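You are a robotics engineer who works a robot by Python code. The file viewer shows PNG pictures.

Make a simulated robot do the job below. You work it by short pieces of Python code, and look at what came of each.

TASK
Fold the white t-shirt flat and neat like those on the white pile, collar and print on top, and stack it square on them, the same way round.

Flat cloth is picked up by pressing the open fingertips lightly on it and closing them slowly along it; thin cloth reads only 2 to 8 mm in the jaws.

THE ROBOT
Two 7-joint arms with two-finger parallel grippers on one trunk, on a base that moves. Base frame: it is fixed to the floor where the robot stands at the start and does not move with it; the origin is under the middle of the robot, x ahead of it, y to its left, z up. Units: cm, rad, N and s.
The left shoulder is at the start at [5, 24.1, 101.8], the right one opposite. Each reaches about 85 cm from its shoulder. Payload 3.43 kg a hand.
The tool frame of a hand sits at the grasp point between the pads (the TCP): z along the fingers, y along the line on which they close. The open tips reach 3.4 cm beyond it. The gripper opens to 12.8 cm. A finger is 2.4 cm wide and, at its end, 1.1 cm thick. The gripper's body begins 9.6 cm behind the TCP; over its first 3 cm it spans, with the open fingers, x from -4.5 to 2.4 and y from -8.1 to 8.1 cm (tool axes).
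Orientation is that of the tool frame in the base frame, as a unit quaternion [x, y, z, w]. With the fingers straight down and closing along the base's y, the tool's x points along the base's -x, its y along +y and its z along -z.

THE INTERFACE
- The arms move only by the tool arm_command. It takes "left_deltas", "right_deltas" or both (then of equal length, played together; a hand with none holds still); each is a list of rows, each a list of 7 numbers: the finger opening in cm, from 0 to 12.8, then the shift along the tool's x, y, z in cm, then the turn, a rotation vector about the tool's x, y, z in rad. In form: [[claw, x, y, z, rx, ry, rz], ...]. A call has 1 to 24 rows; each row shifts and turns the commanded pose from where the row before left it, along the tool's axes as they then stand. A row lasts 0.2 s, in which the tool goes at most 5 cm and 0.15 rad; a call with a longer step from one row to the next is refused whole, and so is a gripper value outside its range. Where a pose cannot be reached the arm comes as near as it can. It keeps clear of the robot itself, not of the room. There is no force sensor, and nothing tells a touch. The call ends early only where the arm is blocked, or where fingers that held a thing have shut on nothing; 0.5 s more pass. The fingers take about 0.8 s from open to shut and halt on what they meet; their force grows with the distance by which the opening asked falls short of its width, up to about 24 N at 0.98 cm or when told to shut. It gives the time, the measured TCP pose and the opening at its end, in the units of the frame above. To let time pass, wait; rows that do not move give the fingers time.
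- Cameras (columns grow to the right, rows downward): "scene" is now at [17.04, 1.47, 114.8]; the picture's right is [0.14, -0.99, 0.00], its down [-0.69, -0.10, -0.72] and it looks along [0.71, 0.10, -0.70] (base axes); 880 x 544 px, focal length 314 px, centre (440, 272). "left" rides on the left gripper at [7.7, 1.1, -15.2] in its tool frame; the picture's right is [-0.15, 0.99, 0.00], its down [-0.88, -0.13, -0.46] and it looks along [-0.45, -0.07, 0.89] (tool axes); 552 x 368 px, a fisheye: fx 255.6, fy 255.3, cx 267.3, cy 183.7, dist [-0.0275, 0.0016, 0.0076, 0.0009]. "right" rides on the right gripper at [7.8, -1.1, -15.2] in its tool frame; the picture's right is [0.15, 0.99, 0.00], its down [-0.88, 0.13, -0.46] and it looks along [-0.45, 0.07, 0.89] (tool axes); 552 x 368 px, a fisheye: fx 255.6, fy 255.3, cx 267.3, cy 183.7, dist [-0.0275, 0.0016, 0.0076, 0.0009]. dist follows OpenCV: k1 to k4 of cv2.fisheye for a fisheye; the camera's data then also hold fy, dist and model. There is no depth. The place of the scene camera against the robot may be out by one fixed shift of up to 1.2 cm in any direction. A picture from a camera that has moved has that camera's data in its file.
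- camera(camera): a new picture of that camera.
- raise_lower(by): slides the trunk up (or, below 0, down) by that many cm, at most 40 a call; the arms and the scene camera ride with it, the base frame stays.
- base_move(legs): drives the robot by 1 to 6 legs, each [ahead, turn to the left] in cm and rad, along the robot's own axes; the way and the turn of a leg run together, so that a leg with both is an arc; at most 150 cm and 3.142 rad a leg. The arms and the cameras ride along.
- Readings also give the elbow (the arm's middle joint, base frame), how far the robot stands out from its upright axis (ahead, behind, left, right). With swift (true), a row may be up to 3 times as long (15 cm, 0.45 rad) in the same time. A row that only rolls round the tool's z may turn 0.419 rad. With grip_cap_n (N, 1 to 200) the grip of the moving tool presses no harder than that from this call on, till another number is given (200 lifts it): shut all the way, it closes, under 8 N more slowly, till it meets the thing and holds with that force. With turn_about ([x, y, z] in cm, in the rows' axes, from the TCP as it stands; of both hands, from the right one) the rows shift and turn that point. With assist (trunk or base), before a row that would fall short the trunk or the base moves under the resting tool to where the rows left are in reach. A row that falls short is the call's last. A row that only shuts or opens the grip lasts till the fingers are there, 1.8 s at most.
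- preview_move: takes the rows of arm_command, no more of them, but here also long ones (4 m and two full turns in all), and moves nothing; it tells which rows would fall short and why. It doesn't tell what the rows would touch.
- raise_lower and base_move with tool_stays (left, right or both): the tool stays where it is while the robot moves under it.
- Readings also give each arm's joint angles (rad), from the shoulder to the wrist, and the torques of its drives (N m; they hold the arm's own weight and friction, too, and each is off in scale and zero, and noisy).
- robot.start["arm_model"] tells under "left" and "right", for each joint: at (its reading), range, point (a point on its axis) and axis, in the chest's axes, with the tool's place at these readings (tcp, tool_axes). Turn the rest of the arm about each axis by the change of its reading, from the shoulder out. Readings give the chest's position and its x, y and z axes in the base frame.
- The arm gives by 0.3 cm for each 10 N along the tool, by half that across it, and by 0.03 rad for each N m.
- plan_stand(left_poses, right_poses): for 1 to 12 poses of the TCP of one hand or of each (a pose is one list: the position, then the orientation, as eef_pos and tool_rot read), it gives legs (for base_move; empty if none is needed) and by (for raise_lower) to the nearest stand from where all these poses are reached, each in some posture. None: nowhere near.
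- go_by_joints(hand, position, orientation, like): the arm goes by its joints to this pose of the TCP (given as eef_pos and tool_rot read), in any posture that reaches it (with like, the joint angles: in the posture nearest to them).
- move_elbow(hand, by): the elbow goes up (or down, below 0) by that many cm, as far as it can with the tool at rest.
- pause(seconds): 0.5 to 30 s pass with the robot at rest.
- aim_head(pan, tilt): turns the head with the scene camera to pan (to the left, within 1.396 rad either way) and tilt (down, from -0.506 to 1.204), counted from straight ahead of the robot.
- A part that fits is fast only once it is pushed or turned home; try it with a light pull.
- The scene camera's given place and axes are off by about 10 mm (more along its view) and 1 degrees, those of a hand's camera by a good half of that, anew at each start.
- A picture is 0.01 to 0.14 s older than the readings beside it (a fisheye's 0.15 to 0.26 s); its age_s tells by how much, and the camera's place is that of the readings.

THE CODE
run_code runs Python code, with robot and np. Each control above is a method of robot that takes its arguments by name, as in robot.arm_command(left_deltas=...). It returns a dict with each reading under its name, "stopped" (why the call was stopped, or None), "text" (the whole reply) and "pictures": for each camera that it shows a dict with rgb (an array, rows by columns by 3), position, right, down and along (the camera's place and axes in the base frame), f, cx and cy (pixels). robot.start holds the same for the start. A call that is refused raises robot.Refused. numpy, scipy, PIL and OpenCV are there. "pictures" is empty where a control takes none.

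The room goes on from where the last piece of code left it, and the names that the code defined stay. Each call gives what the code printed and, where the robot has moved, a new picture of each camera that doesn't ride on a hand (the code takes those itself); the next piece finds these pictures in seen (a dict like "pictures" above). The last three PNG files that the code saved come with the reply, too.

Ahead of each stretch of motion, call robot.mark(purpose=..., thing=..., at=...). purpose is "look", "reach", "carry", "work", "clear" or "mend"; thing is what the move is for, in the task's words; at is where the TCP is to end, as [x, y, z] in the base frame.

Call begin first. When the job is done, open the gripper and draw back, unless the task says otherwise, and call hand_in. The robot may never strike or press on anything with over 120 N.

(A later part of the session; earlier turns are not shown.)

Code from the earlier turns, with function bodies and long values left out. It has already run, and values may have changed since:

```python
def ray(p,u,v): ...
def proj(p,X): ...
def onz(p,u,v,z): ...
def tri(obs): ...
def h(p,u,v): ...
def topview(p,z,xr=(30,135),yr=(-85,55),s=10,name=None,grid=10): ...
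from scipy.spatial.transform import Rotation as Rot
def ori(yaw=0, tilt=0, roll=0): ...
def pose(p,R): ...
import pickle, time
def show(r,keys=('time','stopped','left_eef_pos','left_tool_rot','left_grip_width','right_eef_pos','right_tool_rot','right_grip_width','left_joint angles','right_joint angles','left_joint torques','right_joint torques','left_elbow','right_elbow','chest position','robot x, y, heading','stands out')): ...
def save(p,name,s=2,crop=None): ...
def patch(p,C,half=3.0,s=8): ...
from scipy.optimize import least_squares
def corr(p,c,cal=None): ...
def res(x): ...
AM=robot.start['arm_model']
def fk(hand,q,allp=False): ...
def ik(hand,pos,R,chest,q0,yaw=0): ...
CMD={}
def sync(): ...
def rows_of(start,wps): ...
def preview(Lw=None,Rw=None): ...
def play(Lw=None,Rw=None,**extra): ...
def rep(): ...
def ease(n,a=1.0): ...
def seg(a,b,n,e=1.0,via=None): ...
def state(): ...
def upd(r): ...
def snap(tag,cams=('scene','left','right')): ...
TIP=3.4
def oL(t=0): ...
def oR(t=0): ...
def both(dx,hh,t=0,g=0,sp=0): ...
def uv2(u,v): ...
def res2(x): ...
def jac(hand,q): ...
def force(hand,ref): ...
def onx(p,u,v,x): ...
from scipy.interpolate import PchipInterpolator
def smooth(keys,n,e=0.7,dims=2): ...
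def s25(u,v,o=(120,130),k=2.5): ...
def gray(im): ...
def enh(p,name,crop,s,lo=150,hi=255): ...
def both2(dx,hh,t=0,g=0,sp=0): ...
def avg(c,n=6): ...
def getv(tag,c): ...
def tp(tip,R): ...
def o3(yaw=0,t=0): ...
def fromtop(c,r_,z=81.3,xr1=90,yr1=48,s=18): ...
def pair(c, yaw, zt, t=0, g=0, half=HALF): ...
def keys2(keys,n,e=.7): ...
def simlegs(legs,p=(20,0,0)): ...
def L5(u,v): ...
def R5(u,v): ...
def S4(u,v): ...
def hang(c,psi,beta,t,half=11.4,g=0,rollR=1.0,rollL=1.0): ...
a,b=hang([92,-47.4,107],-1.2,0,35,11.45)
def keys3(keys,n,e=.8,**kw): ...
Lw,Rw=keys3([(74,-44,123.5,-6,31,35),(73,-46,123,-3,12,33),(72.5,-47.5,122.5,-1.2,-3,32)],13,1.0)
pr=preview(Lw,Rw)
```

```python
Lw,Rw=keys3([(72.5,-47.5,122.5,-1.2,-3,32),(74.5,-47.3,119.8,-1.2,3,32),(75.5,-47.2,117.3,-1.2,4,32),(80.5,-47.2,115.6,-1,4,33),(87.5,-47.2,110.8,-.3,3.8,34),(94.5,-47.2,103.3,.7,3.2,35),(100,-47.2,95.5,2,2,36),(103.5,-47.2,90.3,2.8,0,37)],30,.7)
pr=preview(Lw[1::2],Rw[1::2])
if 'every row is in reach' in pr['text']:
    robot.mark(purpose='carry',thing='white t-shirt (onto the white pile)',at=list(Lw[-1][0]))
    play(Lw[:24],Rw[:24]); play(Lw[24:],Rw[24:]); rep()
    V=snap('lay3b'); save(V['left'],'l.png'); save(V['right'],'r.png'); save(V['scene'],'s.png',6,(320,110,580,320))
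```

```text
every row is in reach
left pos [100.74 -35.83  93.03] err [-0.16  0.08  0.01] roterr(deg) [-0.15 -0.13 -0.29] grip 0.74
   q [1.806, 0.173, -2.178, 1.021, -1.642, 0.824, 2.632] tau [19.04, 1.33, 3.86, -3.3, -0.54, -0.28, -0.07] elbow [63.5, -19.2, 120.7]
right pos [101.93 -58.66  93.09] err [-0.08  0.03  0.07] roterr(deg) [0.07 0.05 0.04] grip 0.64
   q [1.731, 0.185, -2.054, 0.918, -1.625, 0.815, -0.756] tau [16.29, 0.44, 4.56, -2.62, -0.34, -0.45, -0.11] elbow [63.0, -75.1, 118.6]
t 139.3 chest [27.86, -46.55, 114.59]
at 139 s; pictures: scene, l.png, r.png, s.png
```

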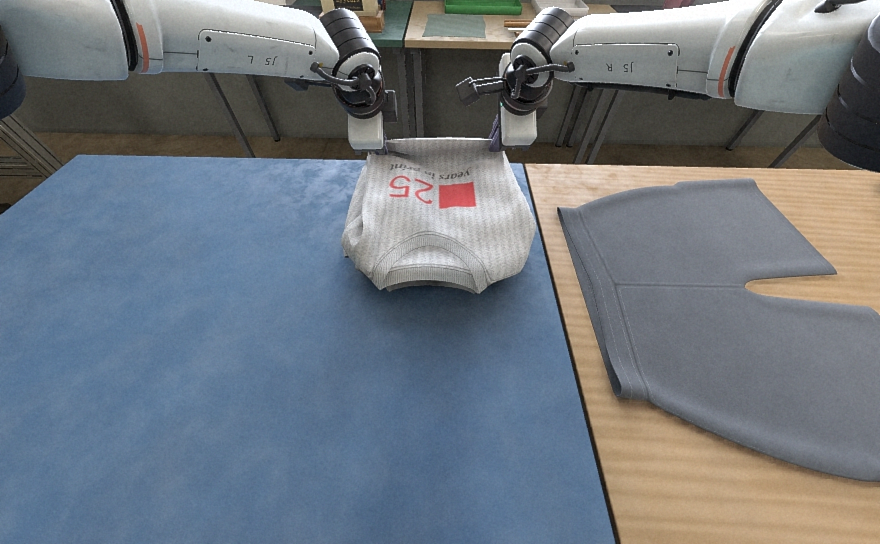

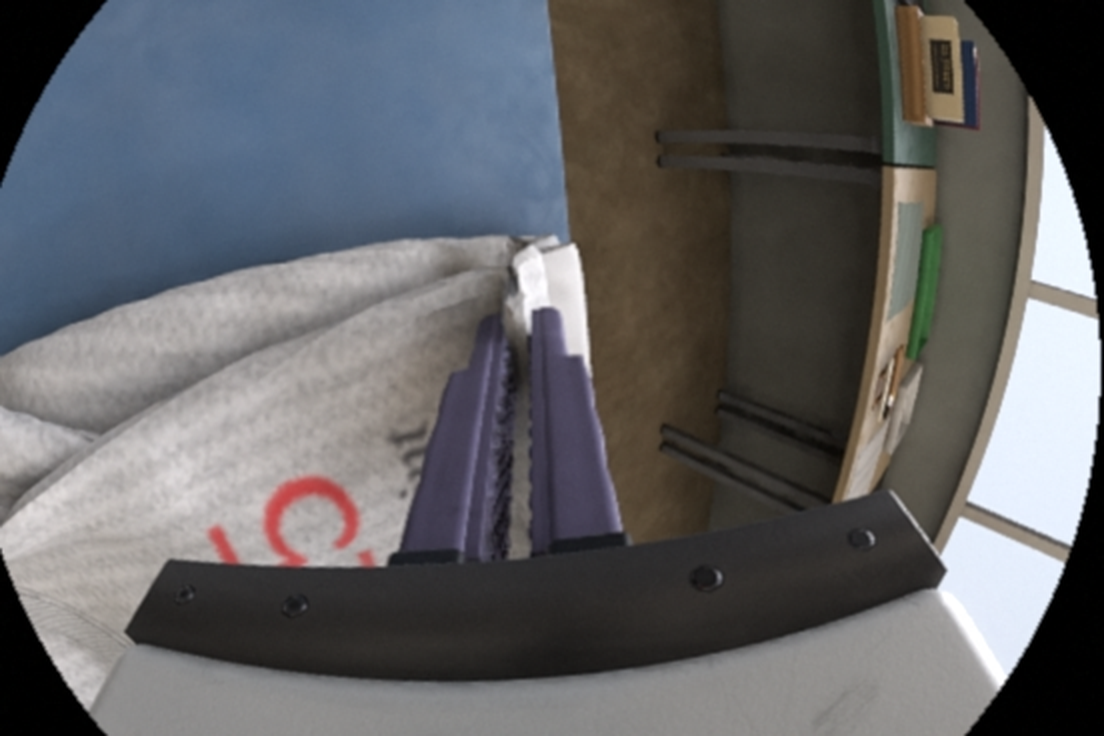

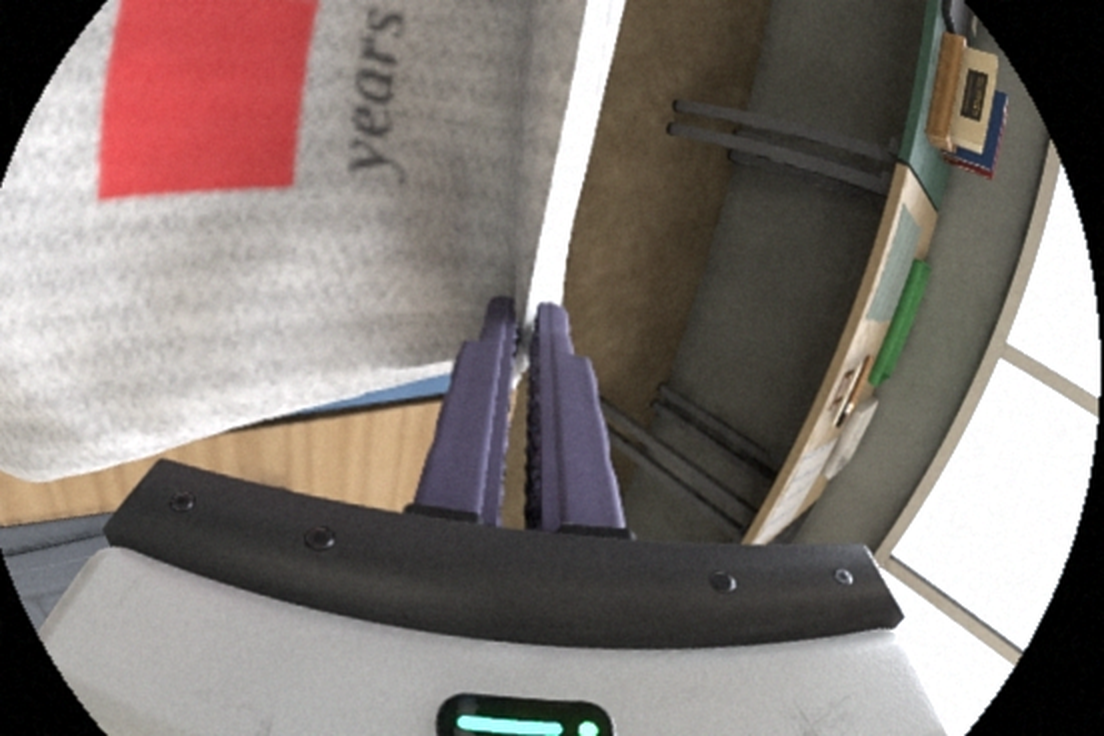

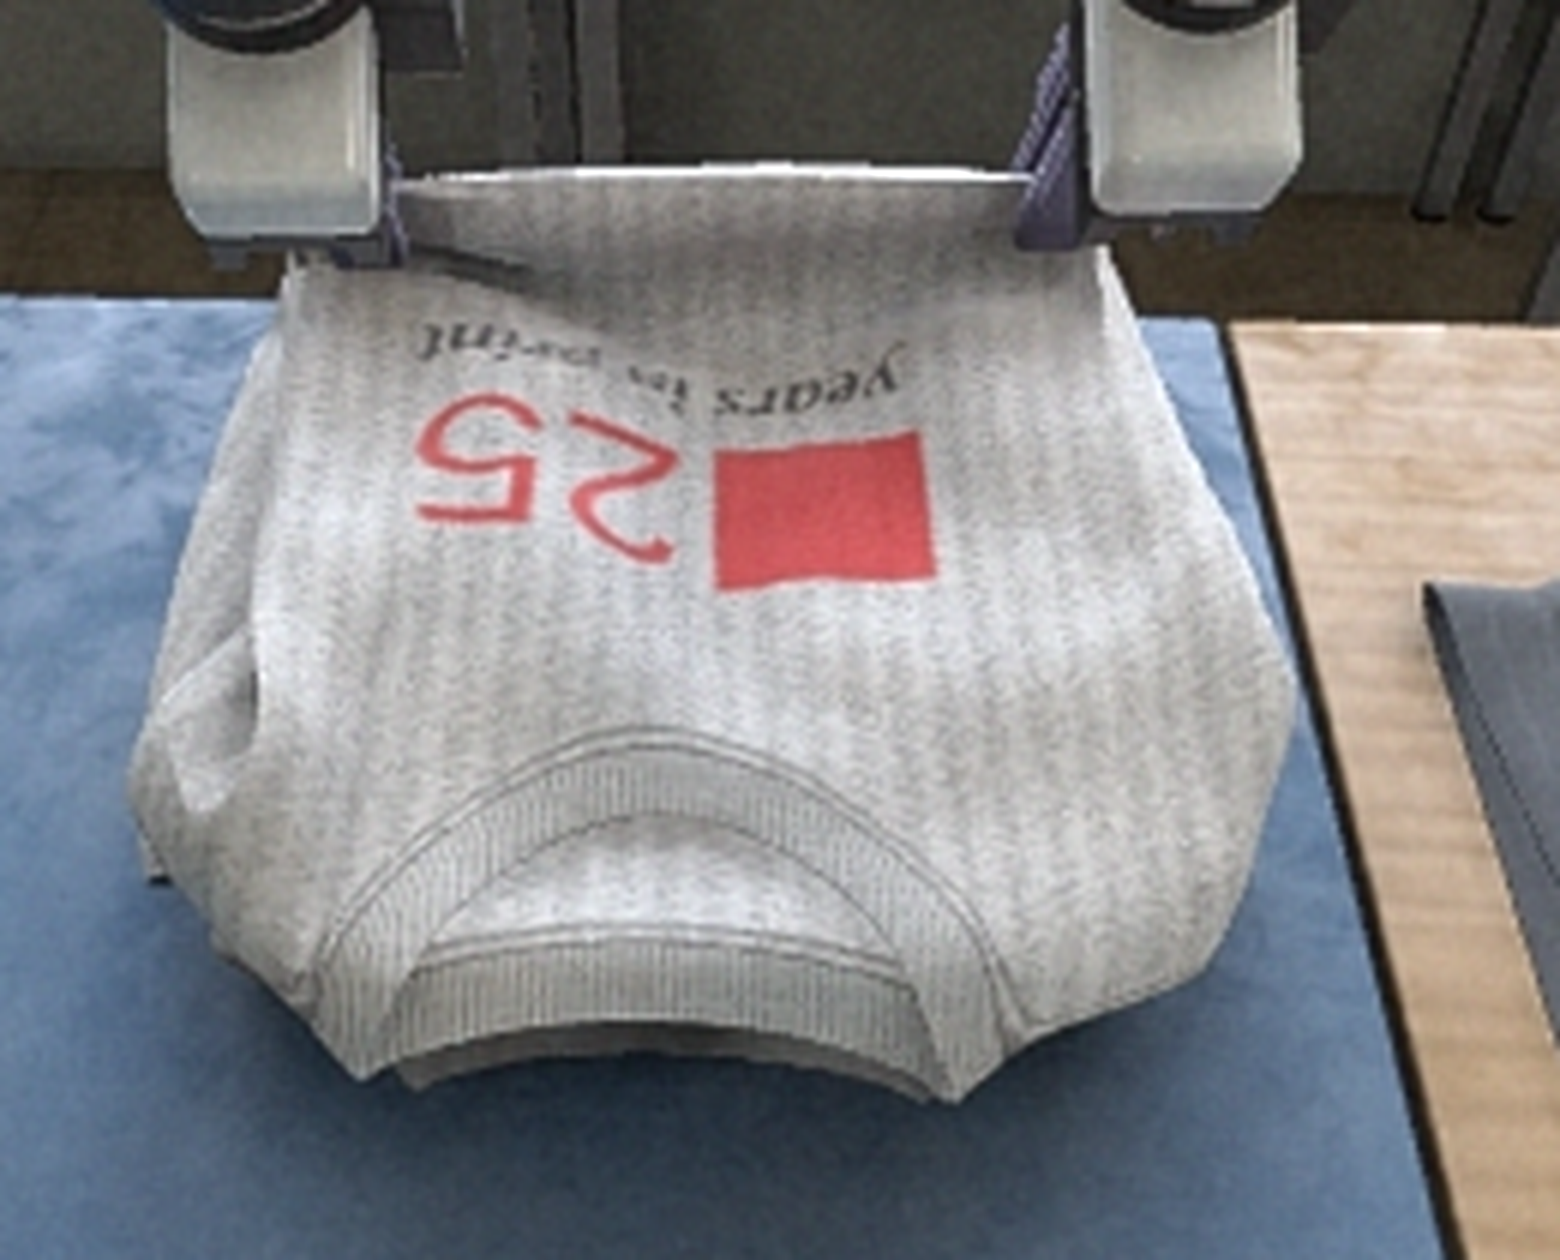

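```python
Sv=corr(V['scene'],'scene'); Lv=corr(V['left'],'left'); Rv=corr(V['right'],'right')
def S6(u,v): return (Sv,320+u/6-.42,110+v/6-.42)
print('sq near R',tri([S6(937,577),h(Rv,99,200)]),'sq far R',tri([S6(918,432),h(Rv,293,184)]))
print('5 end',tri([S6(420,513),h(Lv,213,527)]))
print('wing R',tri([S6(1297,690),h(Rv,45,482)]))
for z in (84,86,88): print(z,'left',onz(*S6(128,780),z),onz(*S6(150,880),z),onz(*S6(175,590),z),'right',onz(*S6(1297,690),z),onz(*S6(1203,970),z),'col',onz(*S6(358,1080),z),onz(*S6(957,1100),z))
for z in (86,88): print('L hem edge',[onz(*h(Lv,u,v),z) for u,v in((10,353),(200,281),(400,240))])
topview(Sv,88,name='top.png',xr=(65,120),yr=(-72,-22),s=16,grid=5);
```

```text
sq near R (array([ 88.57, -53.99,  87.52]), [0.01, 0.01]) sq far R (array([ 95.25, -53.81,  87.82]), [0.04, 0.04])
5 end (array([ 89.2 , -38.57,  89.35]), [0.04, 0.04])
wing R (array([ 84.12, -64.24,  87.22]), [0.07, 0.07])
84 left [ 83.35 -29.74  84.  ] [ 79.43 -31.1   84.  ] [ 91.84 -29.68  84.  ] right [ 87.43 -65.62  84.  ] [ 76.29 -60.87  84.  ] col [ 72.52 -37.83  84.  ] [ 71.93 -53.66  84.  ]
86 left [ 81.46 -30.57  86.  ] [ 77.73 -31.86  86.  ] [ 89.55 -30.51  86.  ] right [ 85.35 -64.71  86.  ] [ 74.74 -60.19  86.  ] col [ 71.16 -38.26  86.  ] [ 70.59 -53.33  86.  ]
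88 left [ 79.58 -31.4   88.  ] [ 76.04 -32.62  88.  ] [ 87.25 -31.35  88.  ] right [ 83.26 -63.81  88.  ] [ 73.2  -59.52  88.  ] col [ 69.79 -38.7   88.  ] [ 69.26 -53.01  88.  ]
L hem edge [array([ 83.47, -30.55,  86.  ]), array([ 91.95, -30.83,  86.  ]), array([100.26, -31.64,  86.  ])]
L hem edge [array([ 84.4 , -30.33,  88.  ]), array([ 92.02, -30.58,  88.  ]), array([ 99.49, -31.31,  88.  ])]
at 139 s; pictures: top.png
```

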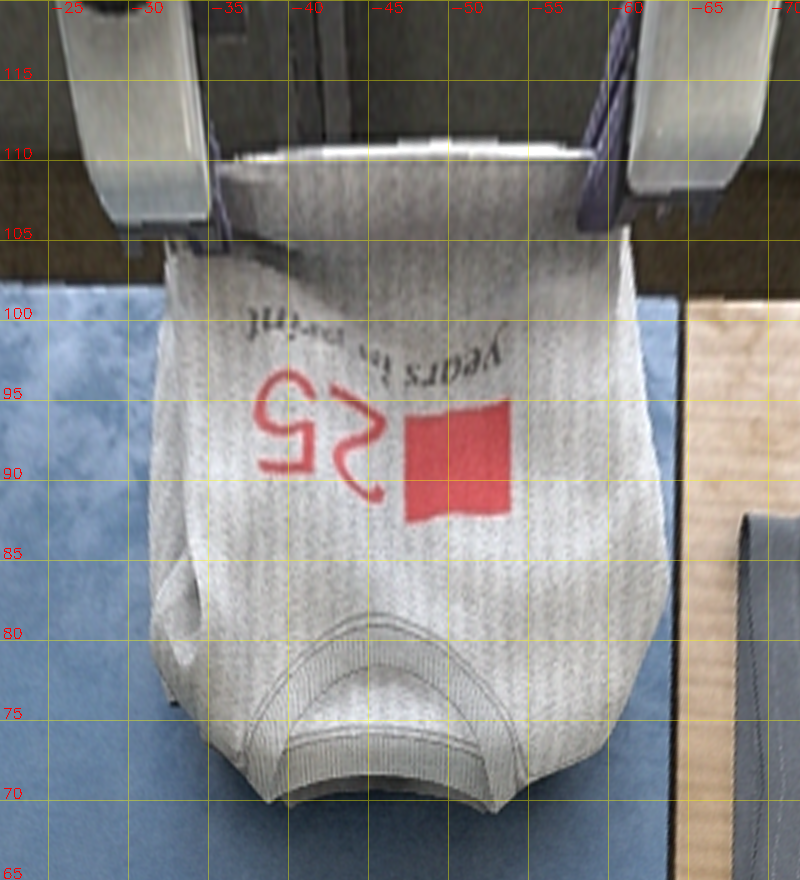

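```python
keys=[(103.5,-47.2,90.3,2.8,0,37),(99.5,-47.2,96,2,2,36),(93,-47.3,104.5,.7,3.2,35),(85,-47.5,112.5,-.3,3.8,34),(76,-47.8,119,-1,4,33),(70.5,-48,120.5,-1.2,4,32)]
Lw,Rw=keys3(keys,20,.8)
keys=[(70.5,-48,120.5,-1.2,4,32),(70,-48,118,-1.2,4,32),(75,-48,115,-1,4,33),(84,-47.9,109.3,-.3,3.8,34),(92.5,-47.8,101.3,.7,3.2,35),(99,-47.7,94.3,2,2,36),(103.2,-47.6,90.3,2.8,0,37)]
L2,R2=keys3(keys,24,.8)
pr=preview(Lw[1::2]+L2[1::2],Rw[1::2]+R2[1::2])
if 'every row is in reach' in pr['text']:
    robot.mark(purpose='mend',thing='white t-shirt (re-lay with its collar end overhanging the pile)',at=list(L2[-1][0]))
    play(Lw,Rw); play(L2,R2); rep()
    V=snap('lay3c'); save(V['left'],'l.png'); save(V['right'],'r.png'); save(V['scene'],'s.png',6,(320,110,580,320))
```

```text
every row is in reach
left pos [100.41 -36.29  93.02] err [-0.19  0.02  0.  ] roterr(deg) [0.07 0.05 0.04] grip 0.76
   q [1.803, 0.168, -2.164, 1.031, -1.663, 0.843, 2.655] tau [19.96, 1.54, 3.58, -3.05, -0.68, -0.43, -0.05] elbow [63.5, -19.4, 120.6]
right pos [101.6  -59.    93.12] err [-0.11  0.09  0.1 ] roterr(deg) [-0.16 -0.03 -0.03] grip 0.64
   q [1.737, 0.202, -2.051, 0.951, -1.651, 0.819, -0.733] tau [16.25, 0.23, 4.96, -2.76, -0.36, -0.55, -0.08] elbow [62.9, -75.7, 118.8]
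t 149.2 chest [27.85, -46.55, 114.59]
at 150 s; pictures: scene, l.png, r.png, s.png
```

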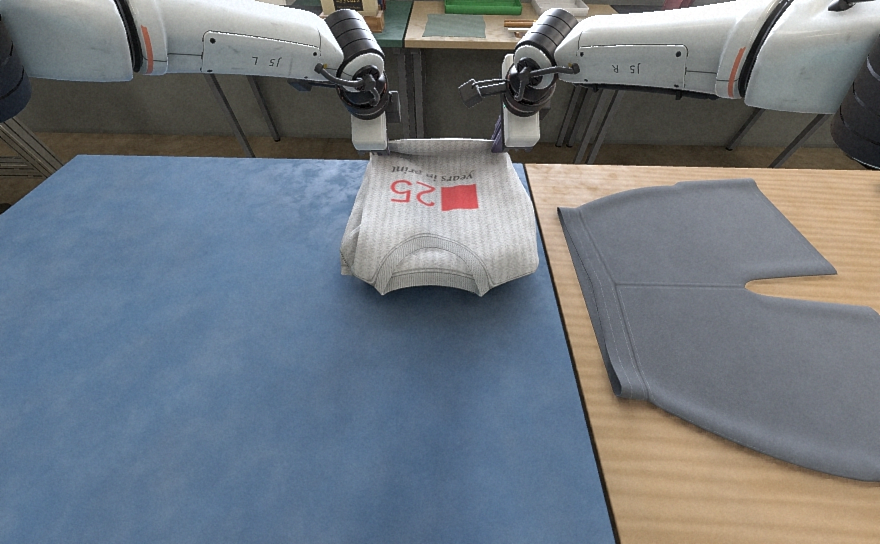

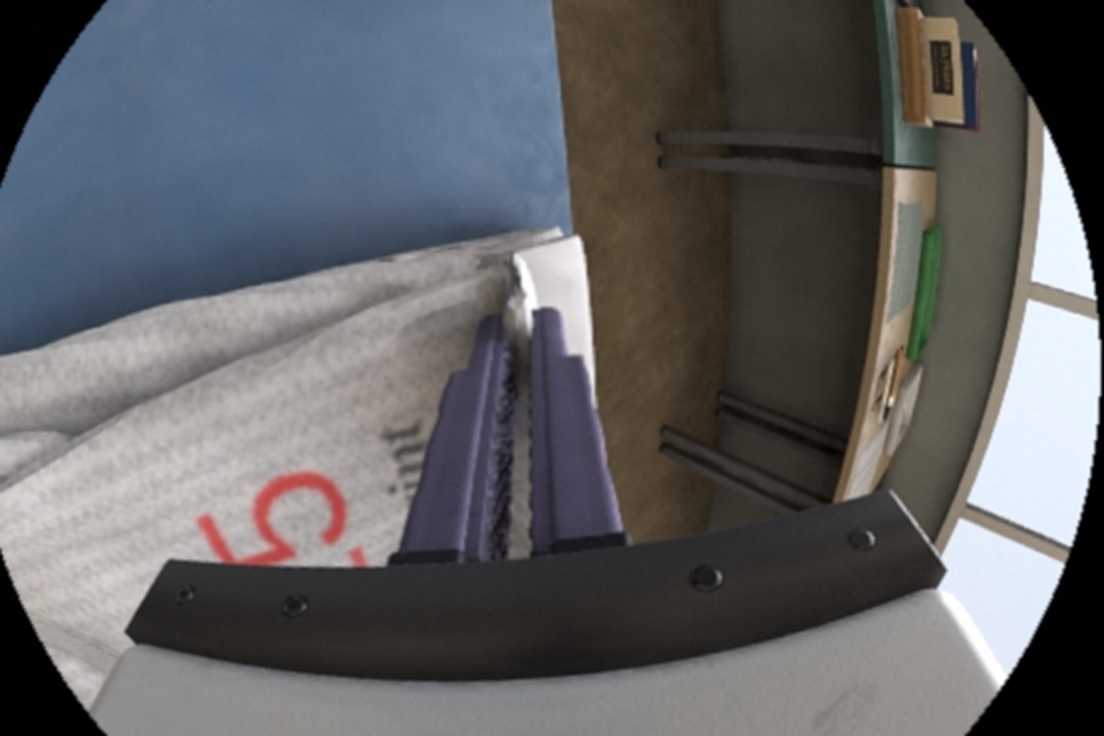

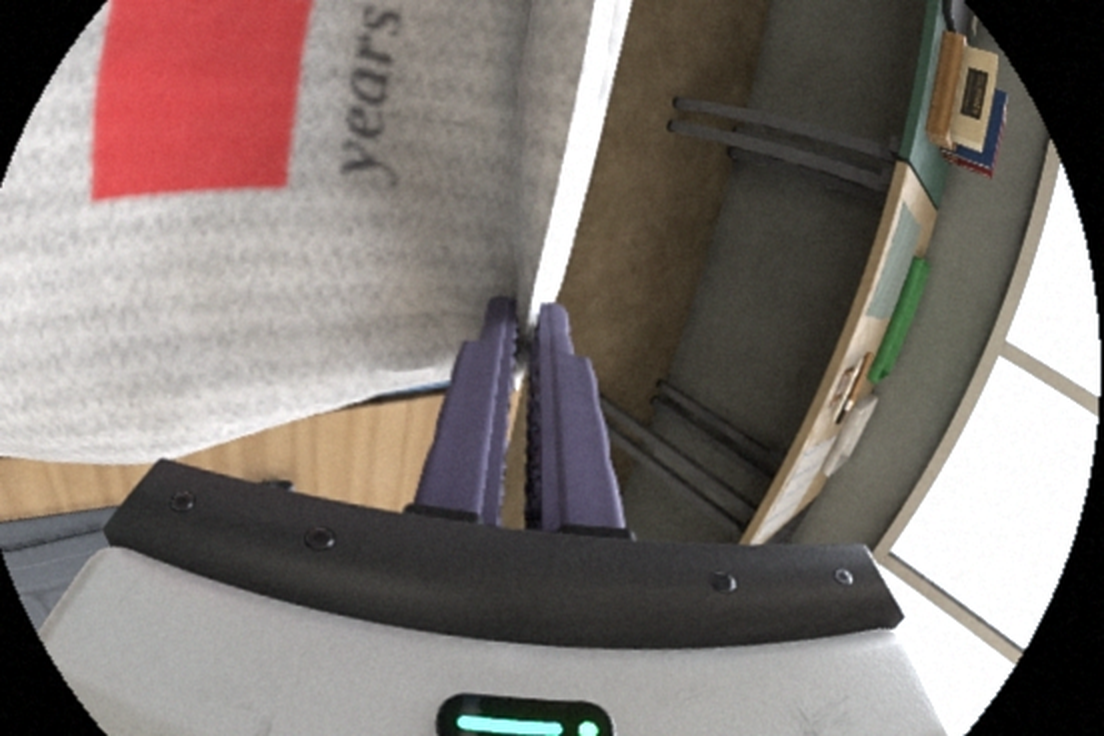

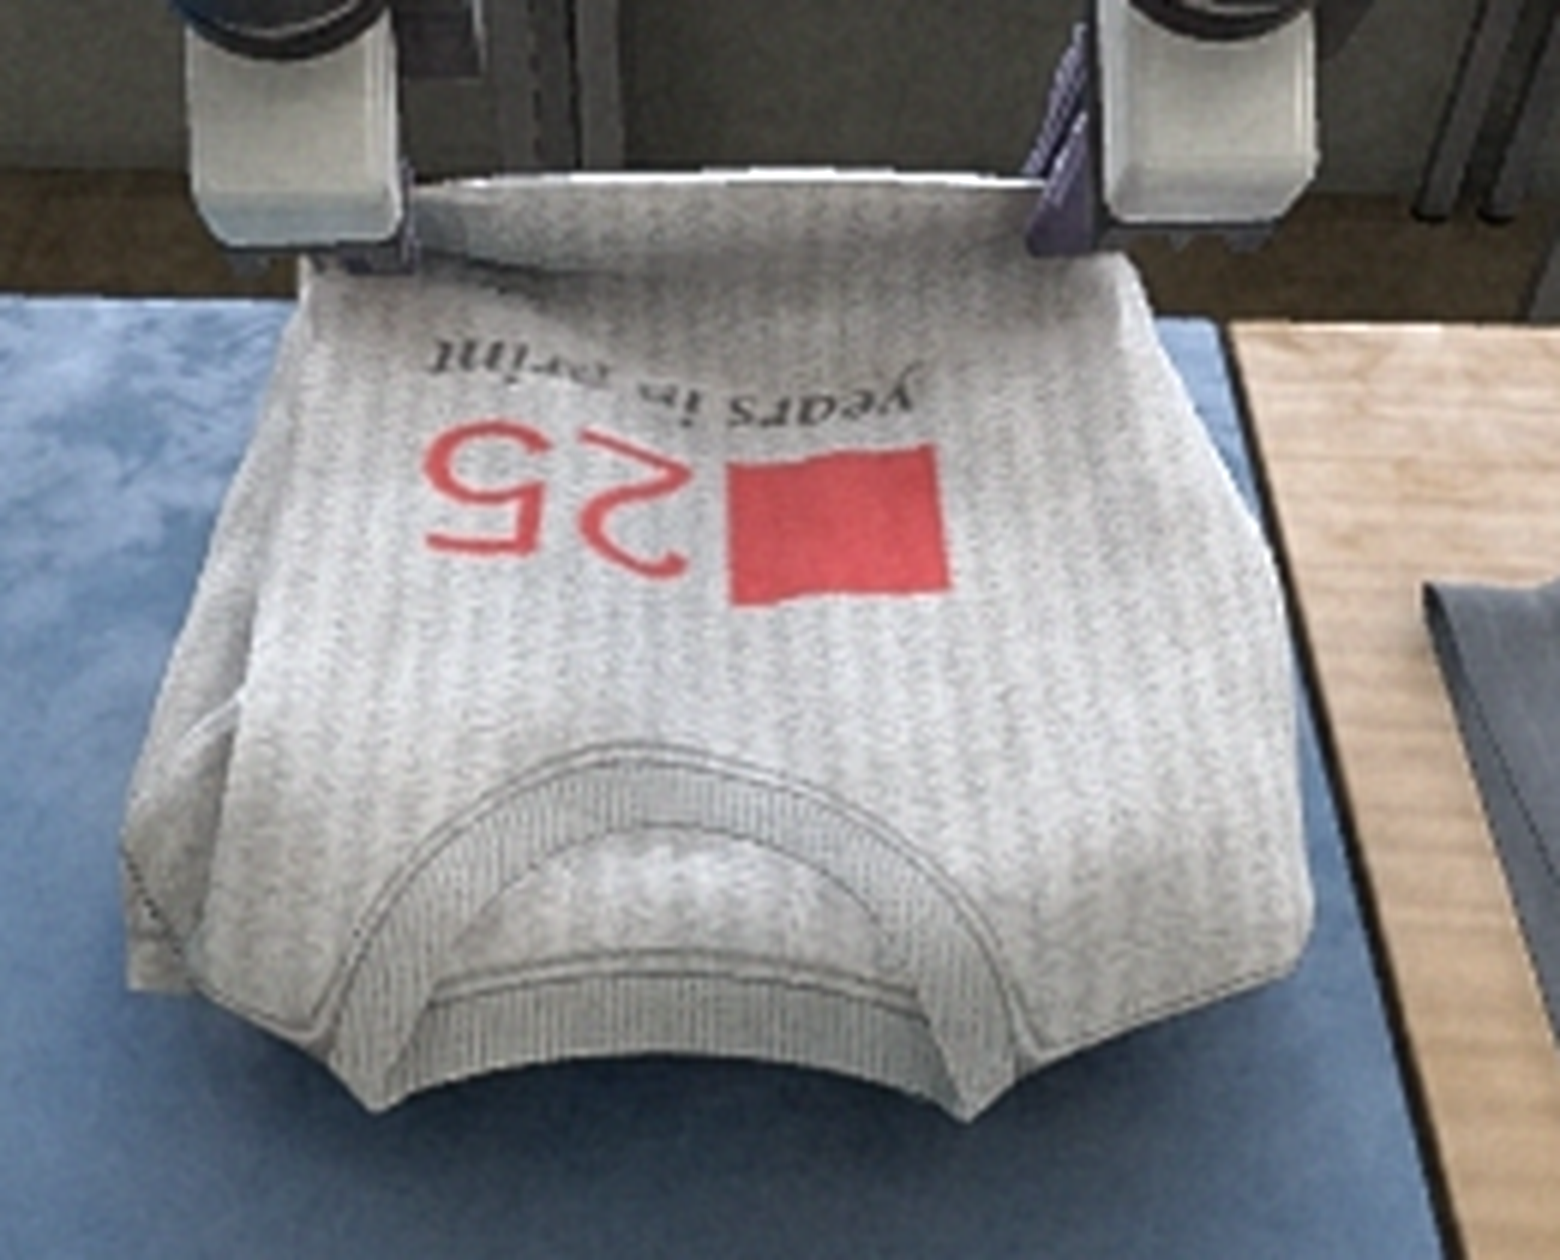

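```python
def hp(tip,t,yaw=0,g=0):
    R=Rot.from_rotvec([0,0,np.radians(yaw)])*ori(-90,t); return (tp(np.array(tip,float),R),R,g)
def hpath(keys,n,e=.8):
    keys=np.array(keys,float); w=np.array([1,1,1,.3,.3,0])
    d=np.r_[0,np.cumsum(np.linalg.norm(np.diff(keys*w,axis=0),axis=1))]
    P_=PchipInterpolator(d/d[-1],keys)(np.minimum(ease(n,e),1))
    return [hp(k[:3],k[3],k[4],k[5]) for k in P_]
tips_={k:CMD[k][0]+CMD[k][1].apply([0,0,TIP]) for k in('left','right')}; print(tips_)
def away(hnd,y,yaw):
    x0,y0,z0=tips_[hnd]
    return [hp([x0,y0,z0],37,2.8,3.4)]+hpath([(x0,y0,z0,37,2.8,3.4),(x0-.8,y0,z0+3.5,37,2.8,3.6),(x0-4,y0,z0+7.5,40,2,4.5),(86,y,99,52,yaw/2,6),(74,y,95,66,yaw,6),(69.5,y,88,72,yaw,6)],20,.7)
for yw in (0,10,18):
    Lw=away('left',-34.8,-yw); Rw=away('right',-58.6,yw); print(yw); preview(Lw+[hp([76.5,-34.8,86.3],72,-yw,6)],Rw+[hp([76.5,-58.6,86.3],72,yw,6)])
```

```text
{'left': array([102.64, -36.21,  90.3 ]), 'right': array([103.76, -58.99,  90.3 ])}
0
left hand would fall short: row 14, 15, 16, 17, 18, 19, 20, 21, 22 (row 14: joint 5, 7 at its end (1 is at the shoulder); short by 1.2 cm and 0.035 rad; another posture of the arm reaches the last pose; with assist the robot looks for a place from which the rows are in reach)
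right hand would fall short: row 16, 17, 18, 20, 21, 22 (row 16: joint 4 at its end (1 is at the shoulder); short by 0.8 cm and 0.017 rad; another posture of the arm reaches the last pose; with assist the robot looks for a place from which the rows are in reach)
10
left hand would fall short: row 15, 16, 17, 18, 19, 20, 21, 22 (row 15: joint 4, 5, 7 at its end (1 is at the shoulder); short by 2.6 cm and 0.052 rad; another posture of the arm reaches the last pose; with assist the robot looks for a place from which the rows are in reach)
right hand would fall short: row 15, 16, 17, 18, 19, 20, 21, 22 (row 15: joint 4, 5 at its end (1 is at the shoulder); short by 1.1 cm and 0.017 rad; another posture of the arm reaches the last pose; with assist the robot looks for a place from which the rows are in reach)
18
left hand would fall short: row 15, 16, 17, 18, 19, 20, 21, 22 (row 15: joint 4, 5, 7 at its end (1 is at the shoulder); short by 2.3 cm and 0.052 rad; another posture of the arm reaches the last pose; with assist the robot looks for a place from which the rows are in reach)
right hand would fall short: row 15, 16, 17, 18, 19, 20, 21, 22 (row 15: joint 4, 5 at its end (1 is at the shoulder); short by 1.7 cm and 0.035 rad; another posture of the arm reaches the last pose; with assist the robot looks for a place from which the rows are in reach)
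at 150 s; pictures: scene
```

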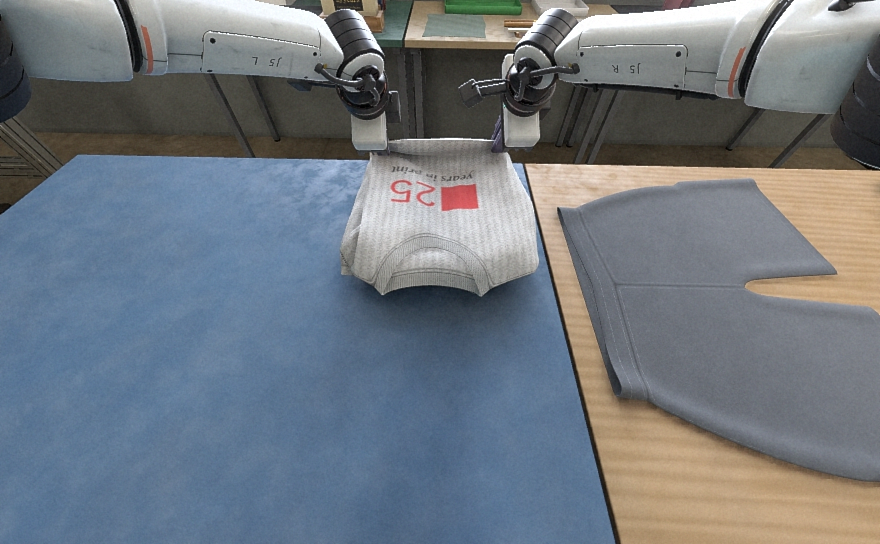

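```python
def hp2(tip,t,yaw=0,g=0,cam=-90):
    R=Rot.from_rotvec([0,0,np.radians(yaw)])*ori(cam,t); return (tp(np.array(tip,float),R),R,g)
def ik2(hand,pos,R,chest,q0,yaw=-0.012):
    Rz=Rot.from_rotvec([0,0,yaw]).as_matrix()
    p=Rz.T@(np.array(pos)-chest); Rm=Rz.T@R.as_matrix(); rg=np.array(AM[hand]['range'])
    q0=np.clip(q0,rg[:,0]+.05,rg[:,1]-.05)
    def f(q):
        a,b=fk(hand,q); m=np.minimum(q-rg[:,0],rg[:,1]-q)
        return np.r_[a-p,20*Rot.from_matrix(b@Rm.T).as_rotvec(),0.1*(q-q0),0.6*np.maximum(0,.3-m)]
    s=least_squares(f,q0,bounds=(rg[:,0]+.01,rg[:,1]-.01),max_nfev=60)
    a,b,pts,_=fk(hand,s.x,True)
    return s.x,np.linalg.norm(s.fun[:6]),Rz@pts[3]+chest
t0=time.time()
for bx,cz in ((27.85,114.6),(20,114.6)):
  ch=np.array([bx,-46.55,cz])
  for hnd,y in(('left',-34.8),('right',-58.6)):
    for cam in(-90,90):
      for br in(0,1):
        q=np.array([1.2,0.6,-1.5,2.2,-2.6 if br==0 else .5,0.8 if br==0 else -.8,0.])
        best=None
        for j7 in(-2,0,2):
            q[6]=j7; P_=hp2([70,y,87],72,0,0,cam); s=ik2(hnd,P_[0],P_[1],ch,q)
            if best is None or s[1]<best[1]-.02: best=s
        print(bx,hnd,cam,br,best[0],round(best[1],2),best[2])
print(time.time()-t0)
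```

```text
27.85 left -90 0 [-0.21  0.43 -0.87  2.41 -0.92 -1.19 -0.58] 0.01 [ 28.47 -10.98  86.13]
27.85 left -90 1 [ 0.26  0.64 -1.31  2.41 -0.82 -1.55 -0.27] 0.0 [40.52 -5.53 89.65]
27.85 left 90 0 [ 1.69  0.02 -2.56  2.43 -2.85  2.    1.16] 1.15 [ 64.12 -23.39 116.73]
27.85 left 90 1 [ 1.11  0.53 -2.12  2.41 -0.43 -2.   -2.81] 0.01 [ 57.6   -8.54 101.49]
27.85 right -90 0 [ 1.69 -0.   -2.56  2.41 -2.85  2.    1.16] 0.97 [ 63.54 -69.89 116.75]
27.85 right -90 1 [ 1.14  0.52 -2.14  2.41 -0.41 -1.97 -2.8 ] 0.01 [ 57.12 -84.98 102.02]
27.85 right 90 0 [-0.16  0.45 -0.9   2.41 -0.89 -1.21 -0.56] 0.01 [ 29.05 -82.83  86.21]
27.85 right 90 1 [ 0.26  0.64 -1.3   2.41 -0.81 -1.53 -0.28] 0.0 [ 39.57 -87.71  89.56]
20 left -90 0 [ 1.79  0.08 -2.56  2.25 -2.85  1.76 -2.07] 1.14 [ 55.92 -21.46 119.64]
20 left -90 1 [ 0.29  0.57 -1.06  2.26 -0.63 -1.36 -0.36] 0.0 [34.08 -7.26 89.  ]
20 left 90 0 [ 1.79  0.08 -2.56  2.25 -2.85  1.76  1.08] 1.13 [ 55.92 -21.47 119.64]
20 left 90 1 [ 1.31  0.56 -2.12  2.26 -0.23 -1.75 -2.71] 0.0 [ 51.54  -7.91 106.66]
20 right -90 0 [ 1.8   0.06 -2.56  2.24 -2.85  1.73  1.07] 1.19 [ 55.28 -71.93 119.95]
20 right -90 1 [ 1.33  0.54 -2.12  2.25 -0.22 -1.73 -2.7 ] 0.0 [ 50.95 -85.51 107.  ]
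20 right 90 0 [ 1.8   0.06 -2.56  2.24 -2.85  1.73 -2.07] 1.19 [ 55.28 -71.93 119.96]
20 right 90 1 [ 0.29  0.56 -1.05  2.25 -0.62 -1.34 -0.38] 0.0 [ 33.21 -85.75  88.78]
1.5513050556182861
at 150 s; pictures: none, as the robot has not moved
```

```python
def hp(tip,t,yaw=0,g=0,cam=-90): return hp2(tip,t,yaw,g,cam)
def hpath(keys,n,e=.8):
    keys=np.array(keys,float); w=np.array([1,1,1,.3,.3,0,.25])
    d=np.r_[0,np.cumsum(np.linalg.norm(np.diff(keys*w,axis=0),axis=1))]
    P_=PchipInterpolator(d/d[-1],keys)(np.minimum(ease(n,e),1))
    return [hp(k[:3],k[3],k[4],k[5],k[6]) for k in P_]
def trial(t,yw):
    out=[]
    for hnd,y,yaw in(('left',-34.8,-yw),('right',-58.6,yw)):
        x0,y0,z0=tips_[hnd]; c=(lambda f:-90-180*f) if hnd=='left' else (lambda f:-90)
        ks=[(x0-3,y0,z0+7,38,2,4,c(0)),(92,y,100,40,0,6,c(.33)),(84,y,99,44,yaw/2,6,c(.66)),(76,y,95,t-4,yaw,6,c(1)),(72,y,89,t,yaw,6,c(1)),(76.5,y,86.5,t,yaw,6,c(1)),
            (82,y,100,t,yaw,0,c(1)),(95,y,115,t,yaw,0,c(1)),(104,y,122,max(t,60),yaw,0,c(1)),(109,y,122,66,yaw,0,c(1)),(95,y,110,t,yaw,0,c(1)),(80,y,89,t,yaw,0,c(1))]
        out.append([hp(k[:3],*k[3:]) for k in ks])
    return out
for t,yw in((50,0),(55,0),(55,8),(60,0),(60,8)):
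    print(t,yw); preview(*trial(t,yw))
```

```text
50 0
every row is in reach
55 0
every row is in reach
55 8
left hand would fall short: row 5 (row 5: joint 4 at its end (1 is at the shoulder); short by 4.4 cm and 0.035 rad; another posture of the arm reaches the last pose; with assist the robot looks for a place from which the rows are in reach)
right hand would fall short: row 5 (row 5: joint 4 at its end (1 is at the shoulder); short by 2.5 cm and 0.017 rad; another posture of the arm reaches the last pose; with assist the robot looks for a place from which the rows are in reach)
60 0
every row is in reach
60 8
left hand would fall short: row 5, 6, 12 (row 5: joint 4 at its end (1 is at the shoulder); short by 6.7 cm and 0.07 rad; another posture of the arm reaches the last pose; with assist the robot looks for a place from which the rows are in reach)
right hand would fall short: row 5, 6, 12 (row 5: joint 4 at its end (1 is at the shoulder); short by 4.8 cm and 0.052 rad; another posture of the arm reaches the last pose; with assist the robot looks for a place from which the rows are in reach)
at 150 s; pictures: scene
```

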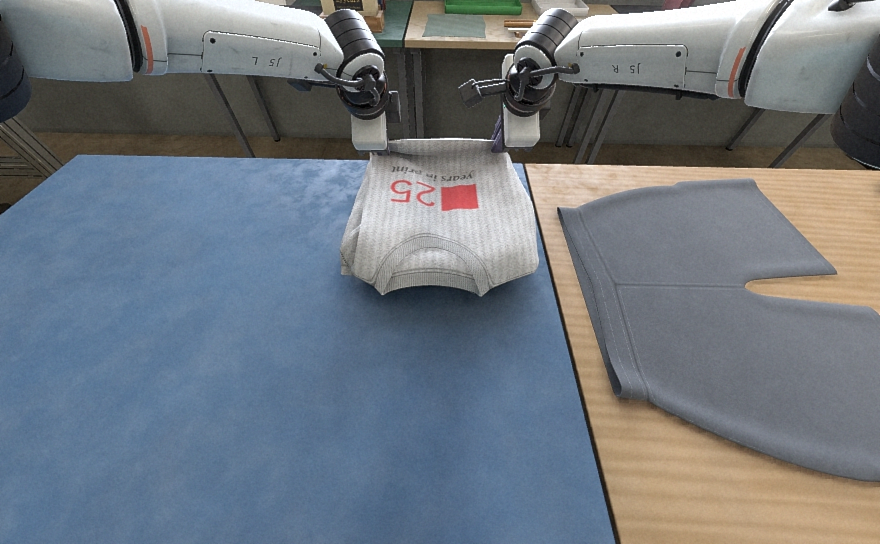

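```python
def away(hnd,y):
    x0,y0,z0=tips_[hnd]; c=(lambda f:-90-180*f) if hnd=='left' else (lambda f:-90)
    first=[hp([x0,y0,z0],37,2.8,3.4)]+hpath([(x0,y0,z0,37,2.8,3.4,-90),(x0-1,y0,z0+3.5,37,2.8,3.6,-90),(x0-3,y0,z0+7,38,2,4,-90)],4,.3)
    ks=[(x0-3,y0,z0+7,38,2,4,c(0)),(93,y,101,40,0,6,c(.28)),(85,y,100,45,0,6,c(.6)),(77,y,97,54,0,6,c(.9)),(72,y,90.5,60,0,6,c(1))]
    return first+hpath(ks,28,.25)
Lw=away('left',-34.8); Rw=away('right',-58.6)
rw=np.array(rows_of(CMD['left'],Lw)); print(np.linalg.norm(rw[:,4:],axis=1).max(),np.linalg.norm(rw[:,1:4],axis=1).max())
pr=preview(Lw[::2],Rw[::2])
if 'every row is in reach' in pr['text']:
    robot.mark(purpose='clear',thing='white t-shirt (half fold)',at=list(Lw[4][0]))
    play(Lw[:5],Rw[:5])
    robot.mark(purpose='mend',thing='white t-shirt (grip its collar end to close the sleeve folds)',at=[73.5,-34.8,88.2])
    play(Lw[5:],Rw[5:]); rep()
    V=snap('preclamp'); save(V['left'],'l.png'); save(V['right'],'r.png'); save(V['scene'],'s.png',5,(290,110,610,340))
```

```text
0.14486232153791145 2.116726146189558
left hand would fall short: row 17 (row 17: joint 4 at its end (1 is at the shoulder); short by 3.4 cm and 0.105 rad; the last pose is in reach with the trunk moved by 5.0 cm; with assist the robot looks for a place from which the rows are in reach)
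at 150 s; pictures: scene
```

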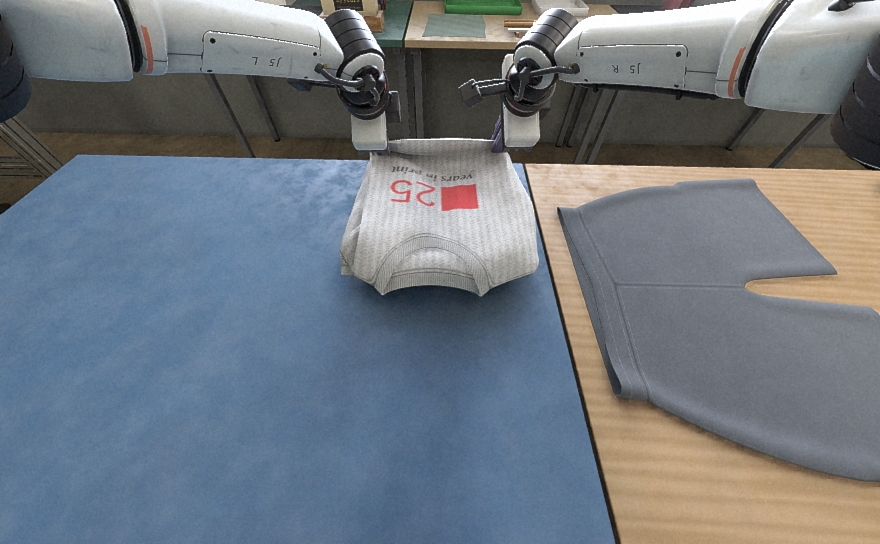

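```python
def away(hnd,y):
    x0,y0,z0=tips_[hnd]; c=(lambda f:-90-180*f) if hnd=='left' else (lambda f:-90)
    first=[hp([x0,y0,z0],37,2.8,3.4)]+hpath([(x0,y0,z0,37,2.8,3.4,-90),(x0-1,y0,z0+3.5,37,2.8,3.6,-90),(x0-3,y0,z0+7,38,2,4,-90)],4,.3)
    ks=[(x0-3,y0,z0+7,38,2,4,c(0)),(93,y,101,40,0,6,c(.28)),(85,y,100,44,0,6,c(.6)),(77,y,96.5,50,0,6,c(.9)),(72.3,y,90,54,0,6,c(1))]
    return first+hpath(ks,28,.25)
Lw=away('left',-34.8); Rw=away('right',-58.6)
rw=np.array(rows_of(CMD['left'],Lw)); print(np.linalg.norm(rw[:,4:],axis=1).max(),np.linalg.norm(rw[:,1:4],axis=1).max())
pr=preview(Lw[::2],Rw[::2])
if 'every row is in reach' in pr['text']:
    robot.mark(purpose='clear',thing='white t-shirt (half fold)',at=list(Lw[4][0]))
    play(Lw[:5],Rw[:5])
    robot.mark(purpose='mend',thing='white t-shirt (grip its collar end to close the sleeve folds)',at=[73.5,-34.8,88.2])
    play(Lw[5:],Rw[5:]); rep()
    V=snap('preclamp'); save(V['left'],'l.png'); save(V['right'],'r.png'); save(V['scene'],'s.png',5,(290,110,610,340))
```

```text
0.14299756464709293 2.116726146189558
every row is in reach
left pos [ 69.48 -34.75  91.99] err [-0.07  0.05 -0.01] roterr(deg) [-0.11 -0.25  0.04] grip 5.96
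   q [2.056, 0.241, -2.407, 2.508, -2.581, 1.489, 0.962] tau [11.53, 1.59, 2.89, 0.1, -0.36, 0.56, -0.06] elbow [60.9, -16.8, 127.5]
right pos [ 69.45 -58.58  92.13] err [-0.1   0.02  0.13] roterr(deg) [ 0.25 -0.11  0.04] grip 5.84
   q [1.941, 0.349, -2.302, 2.494, -2.627, 1.548, 0.798] tau [8.62, -0.35, 4.21, 0.66, -0.53, 0.69, -0.11] elbow [60.5, -80.3, 124.1]
t 158.1 chest [27.87, -46.54, 114.63]
at 158 s; pictures: scene, l.png, r.png, s.png
```

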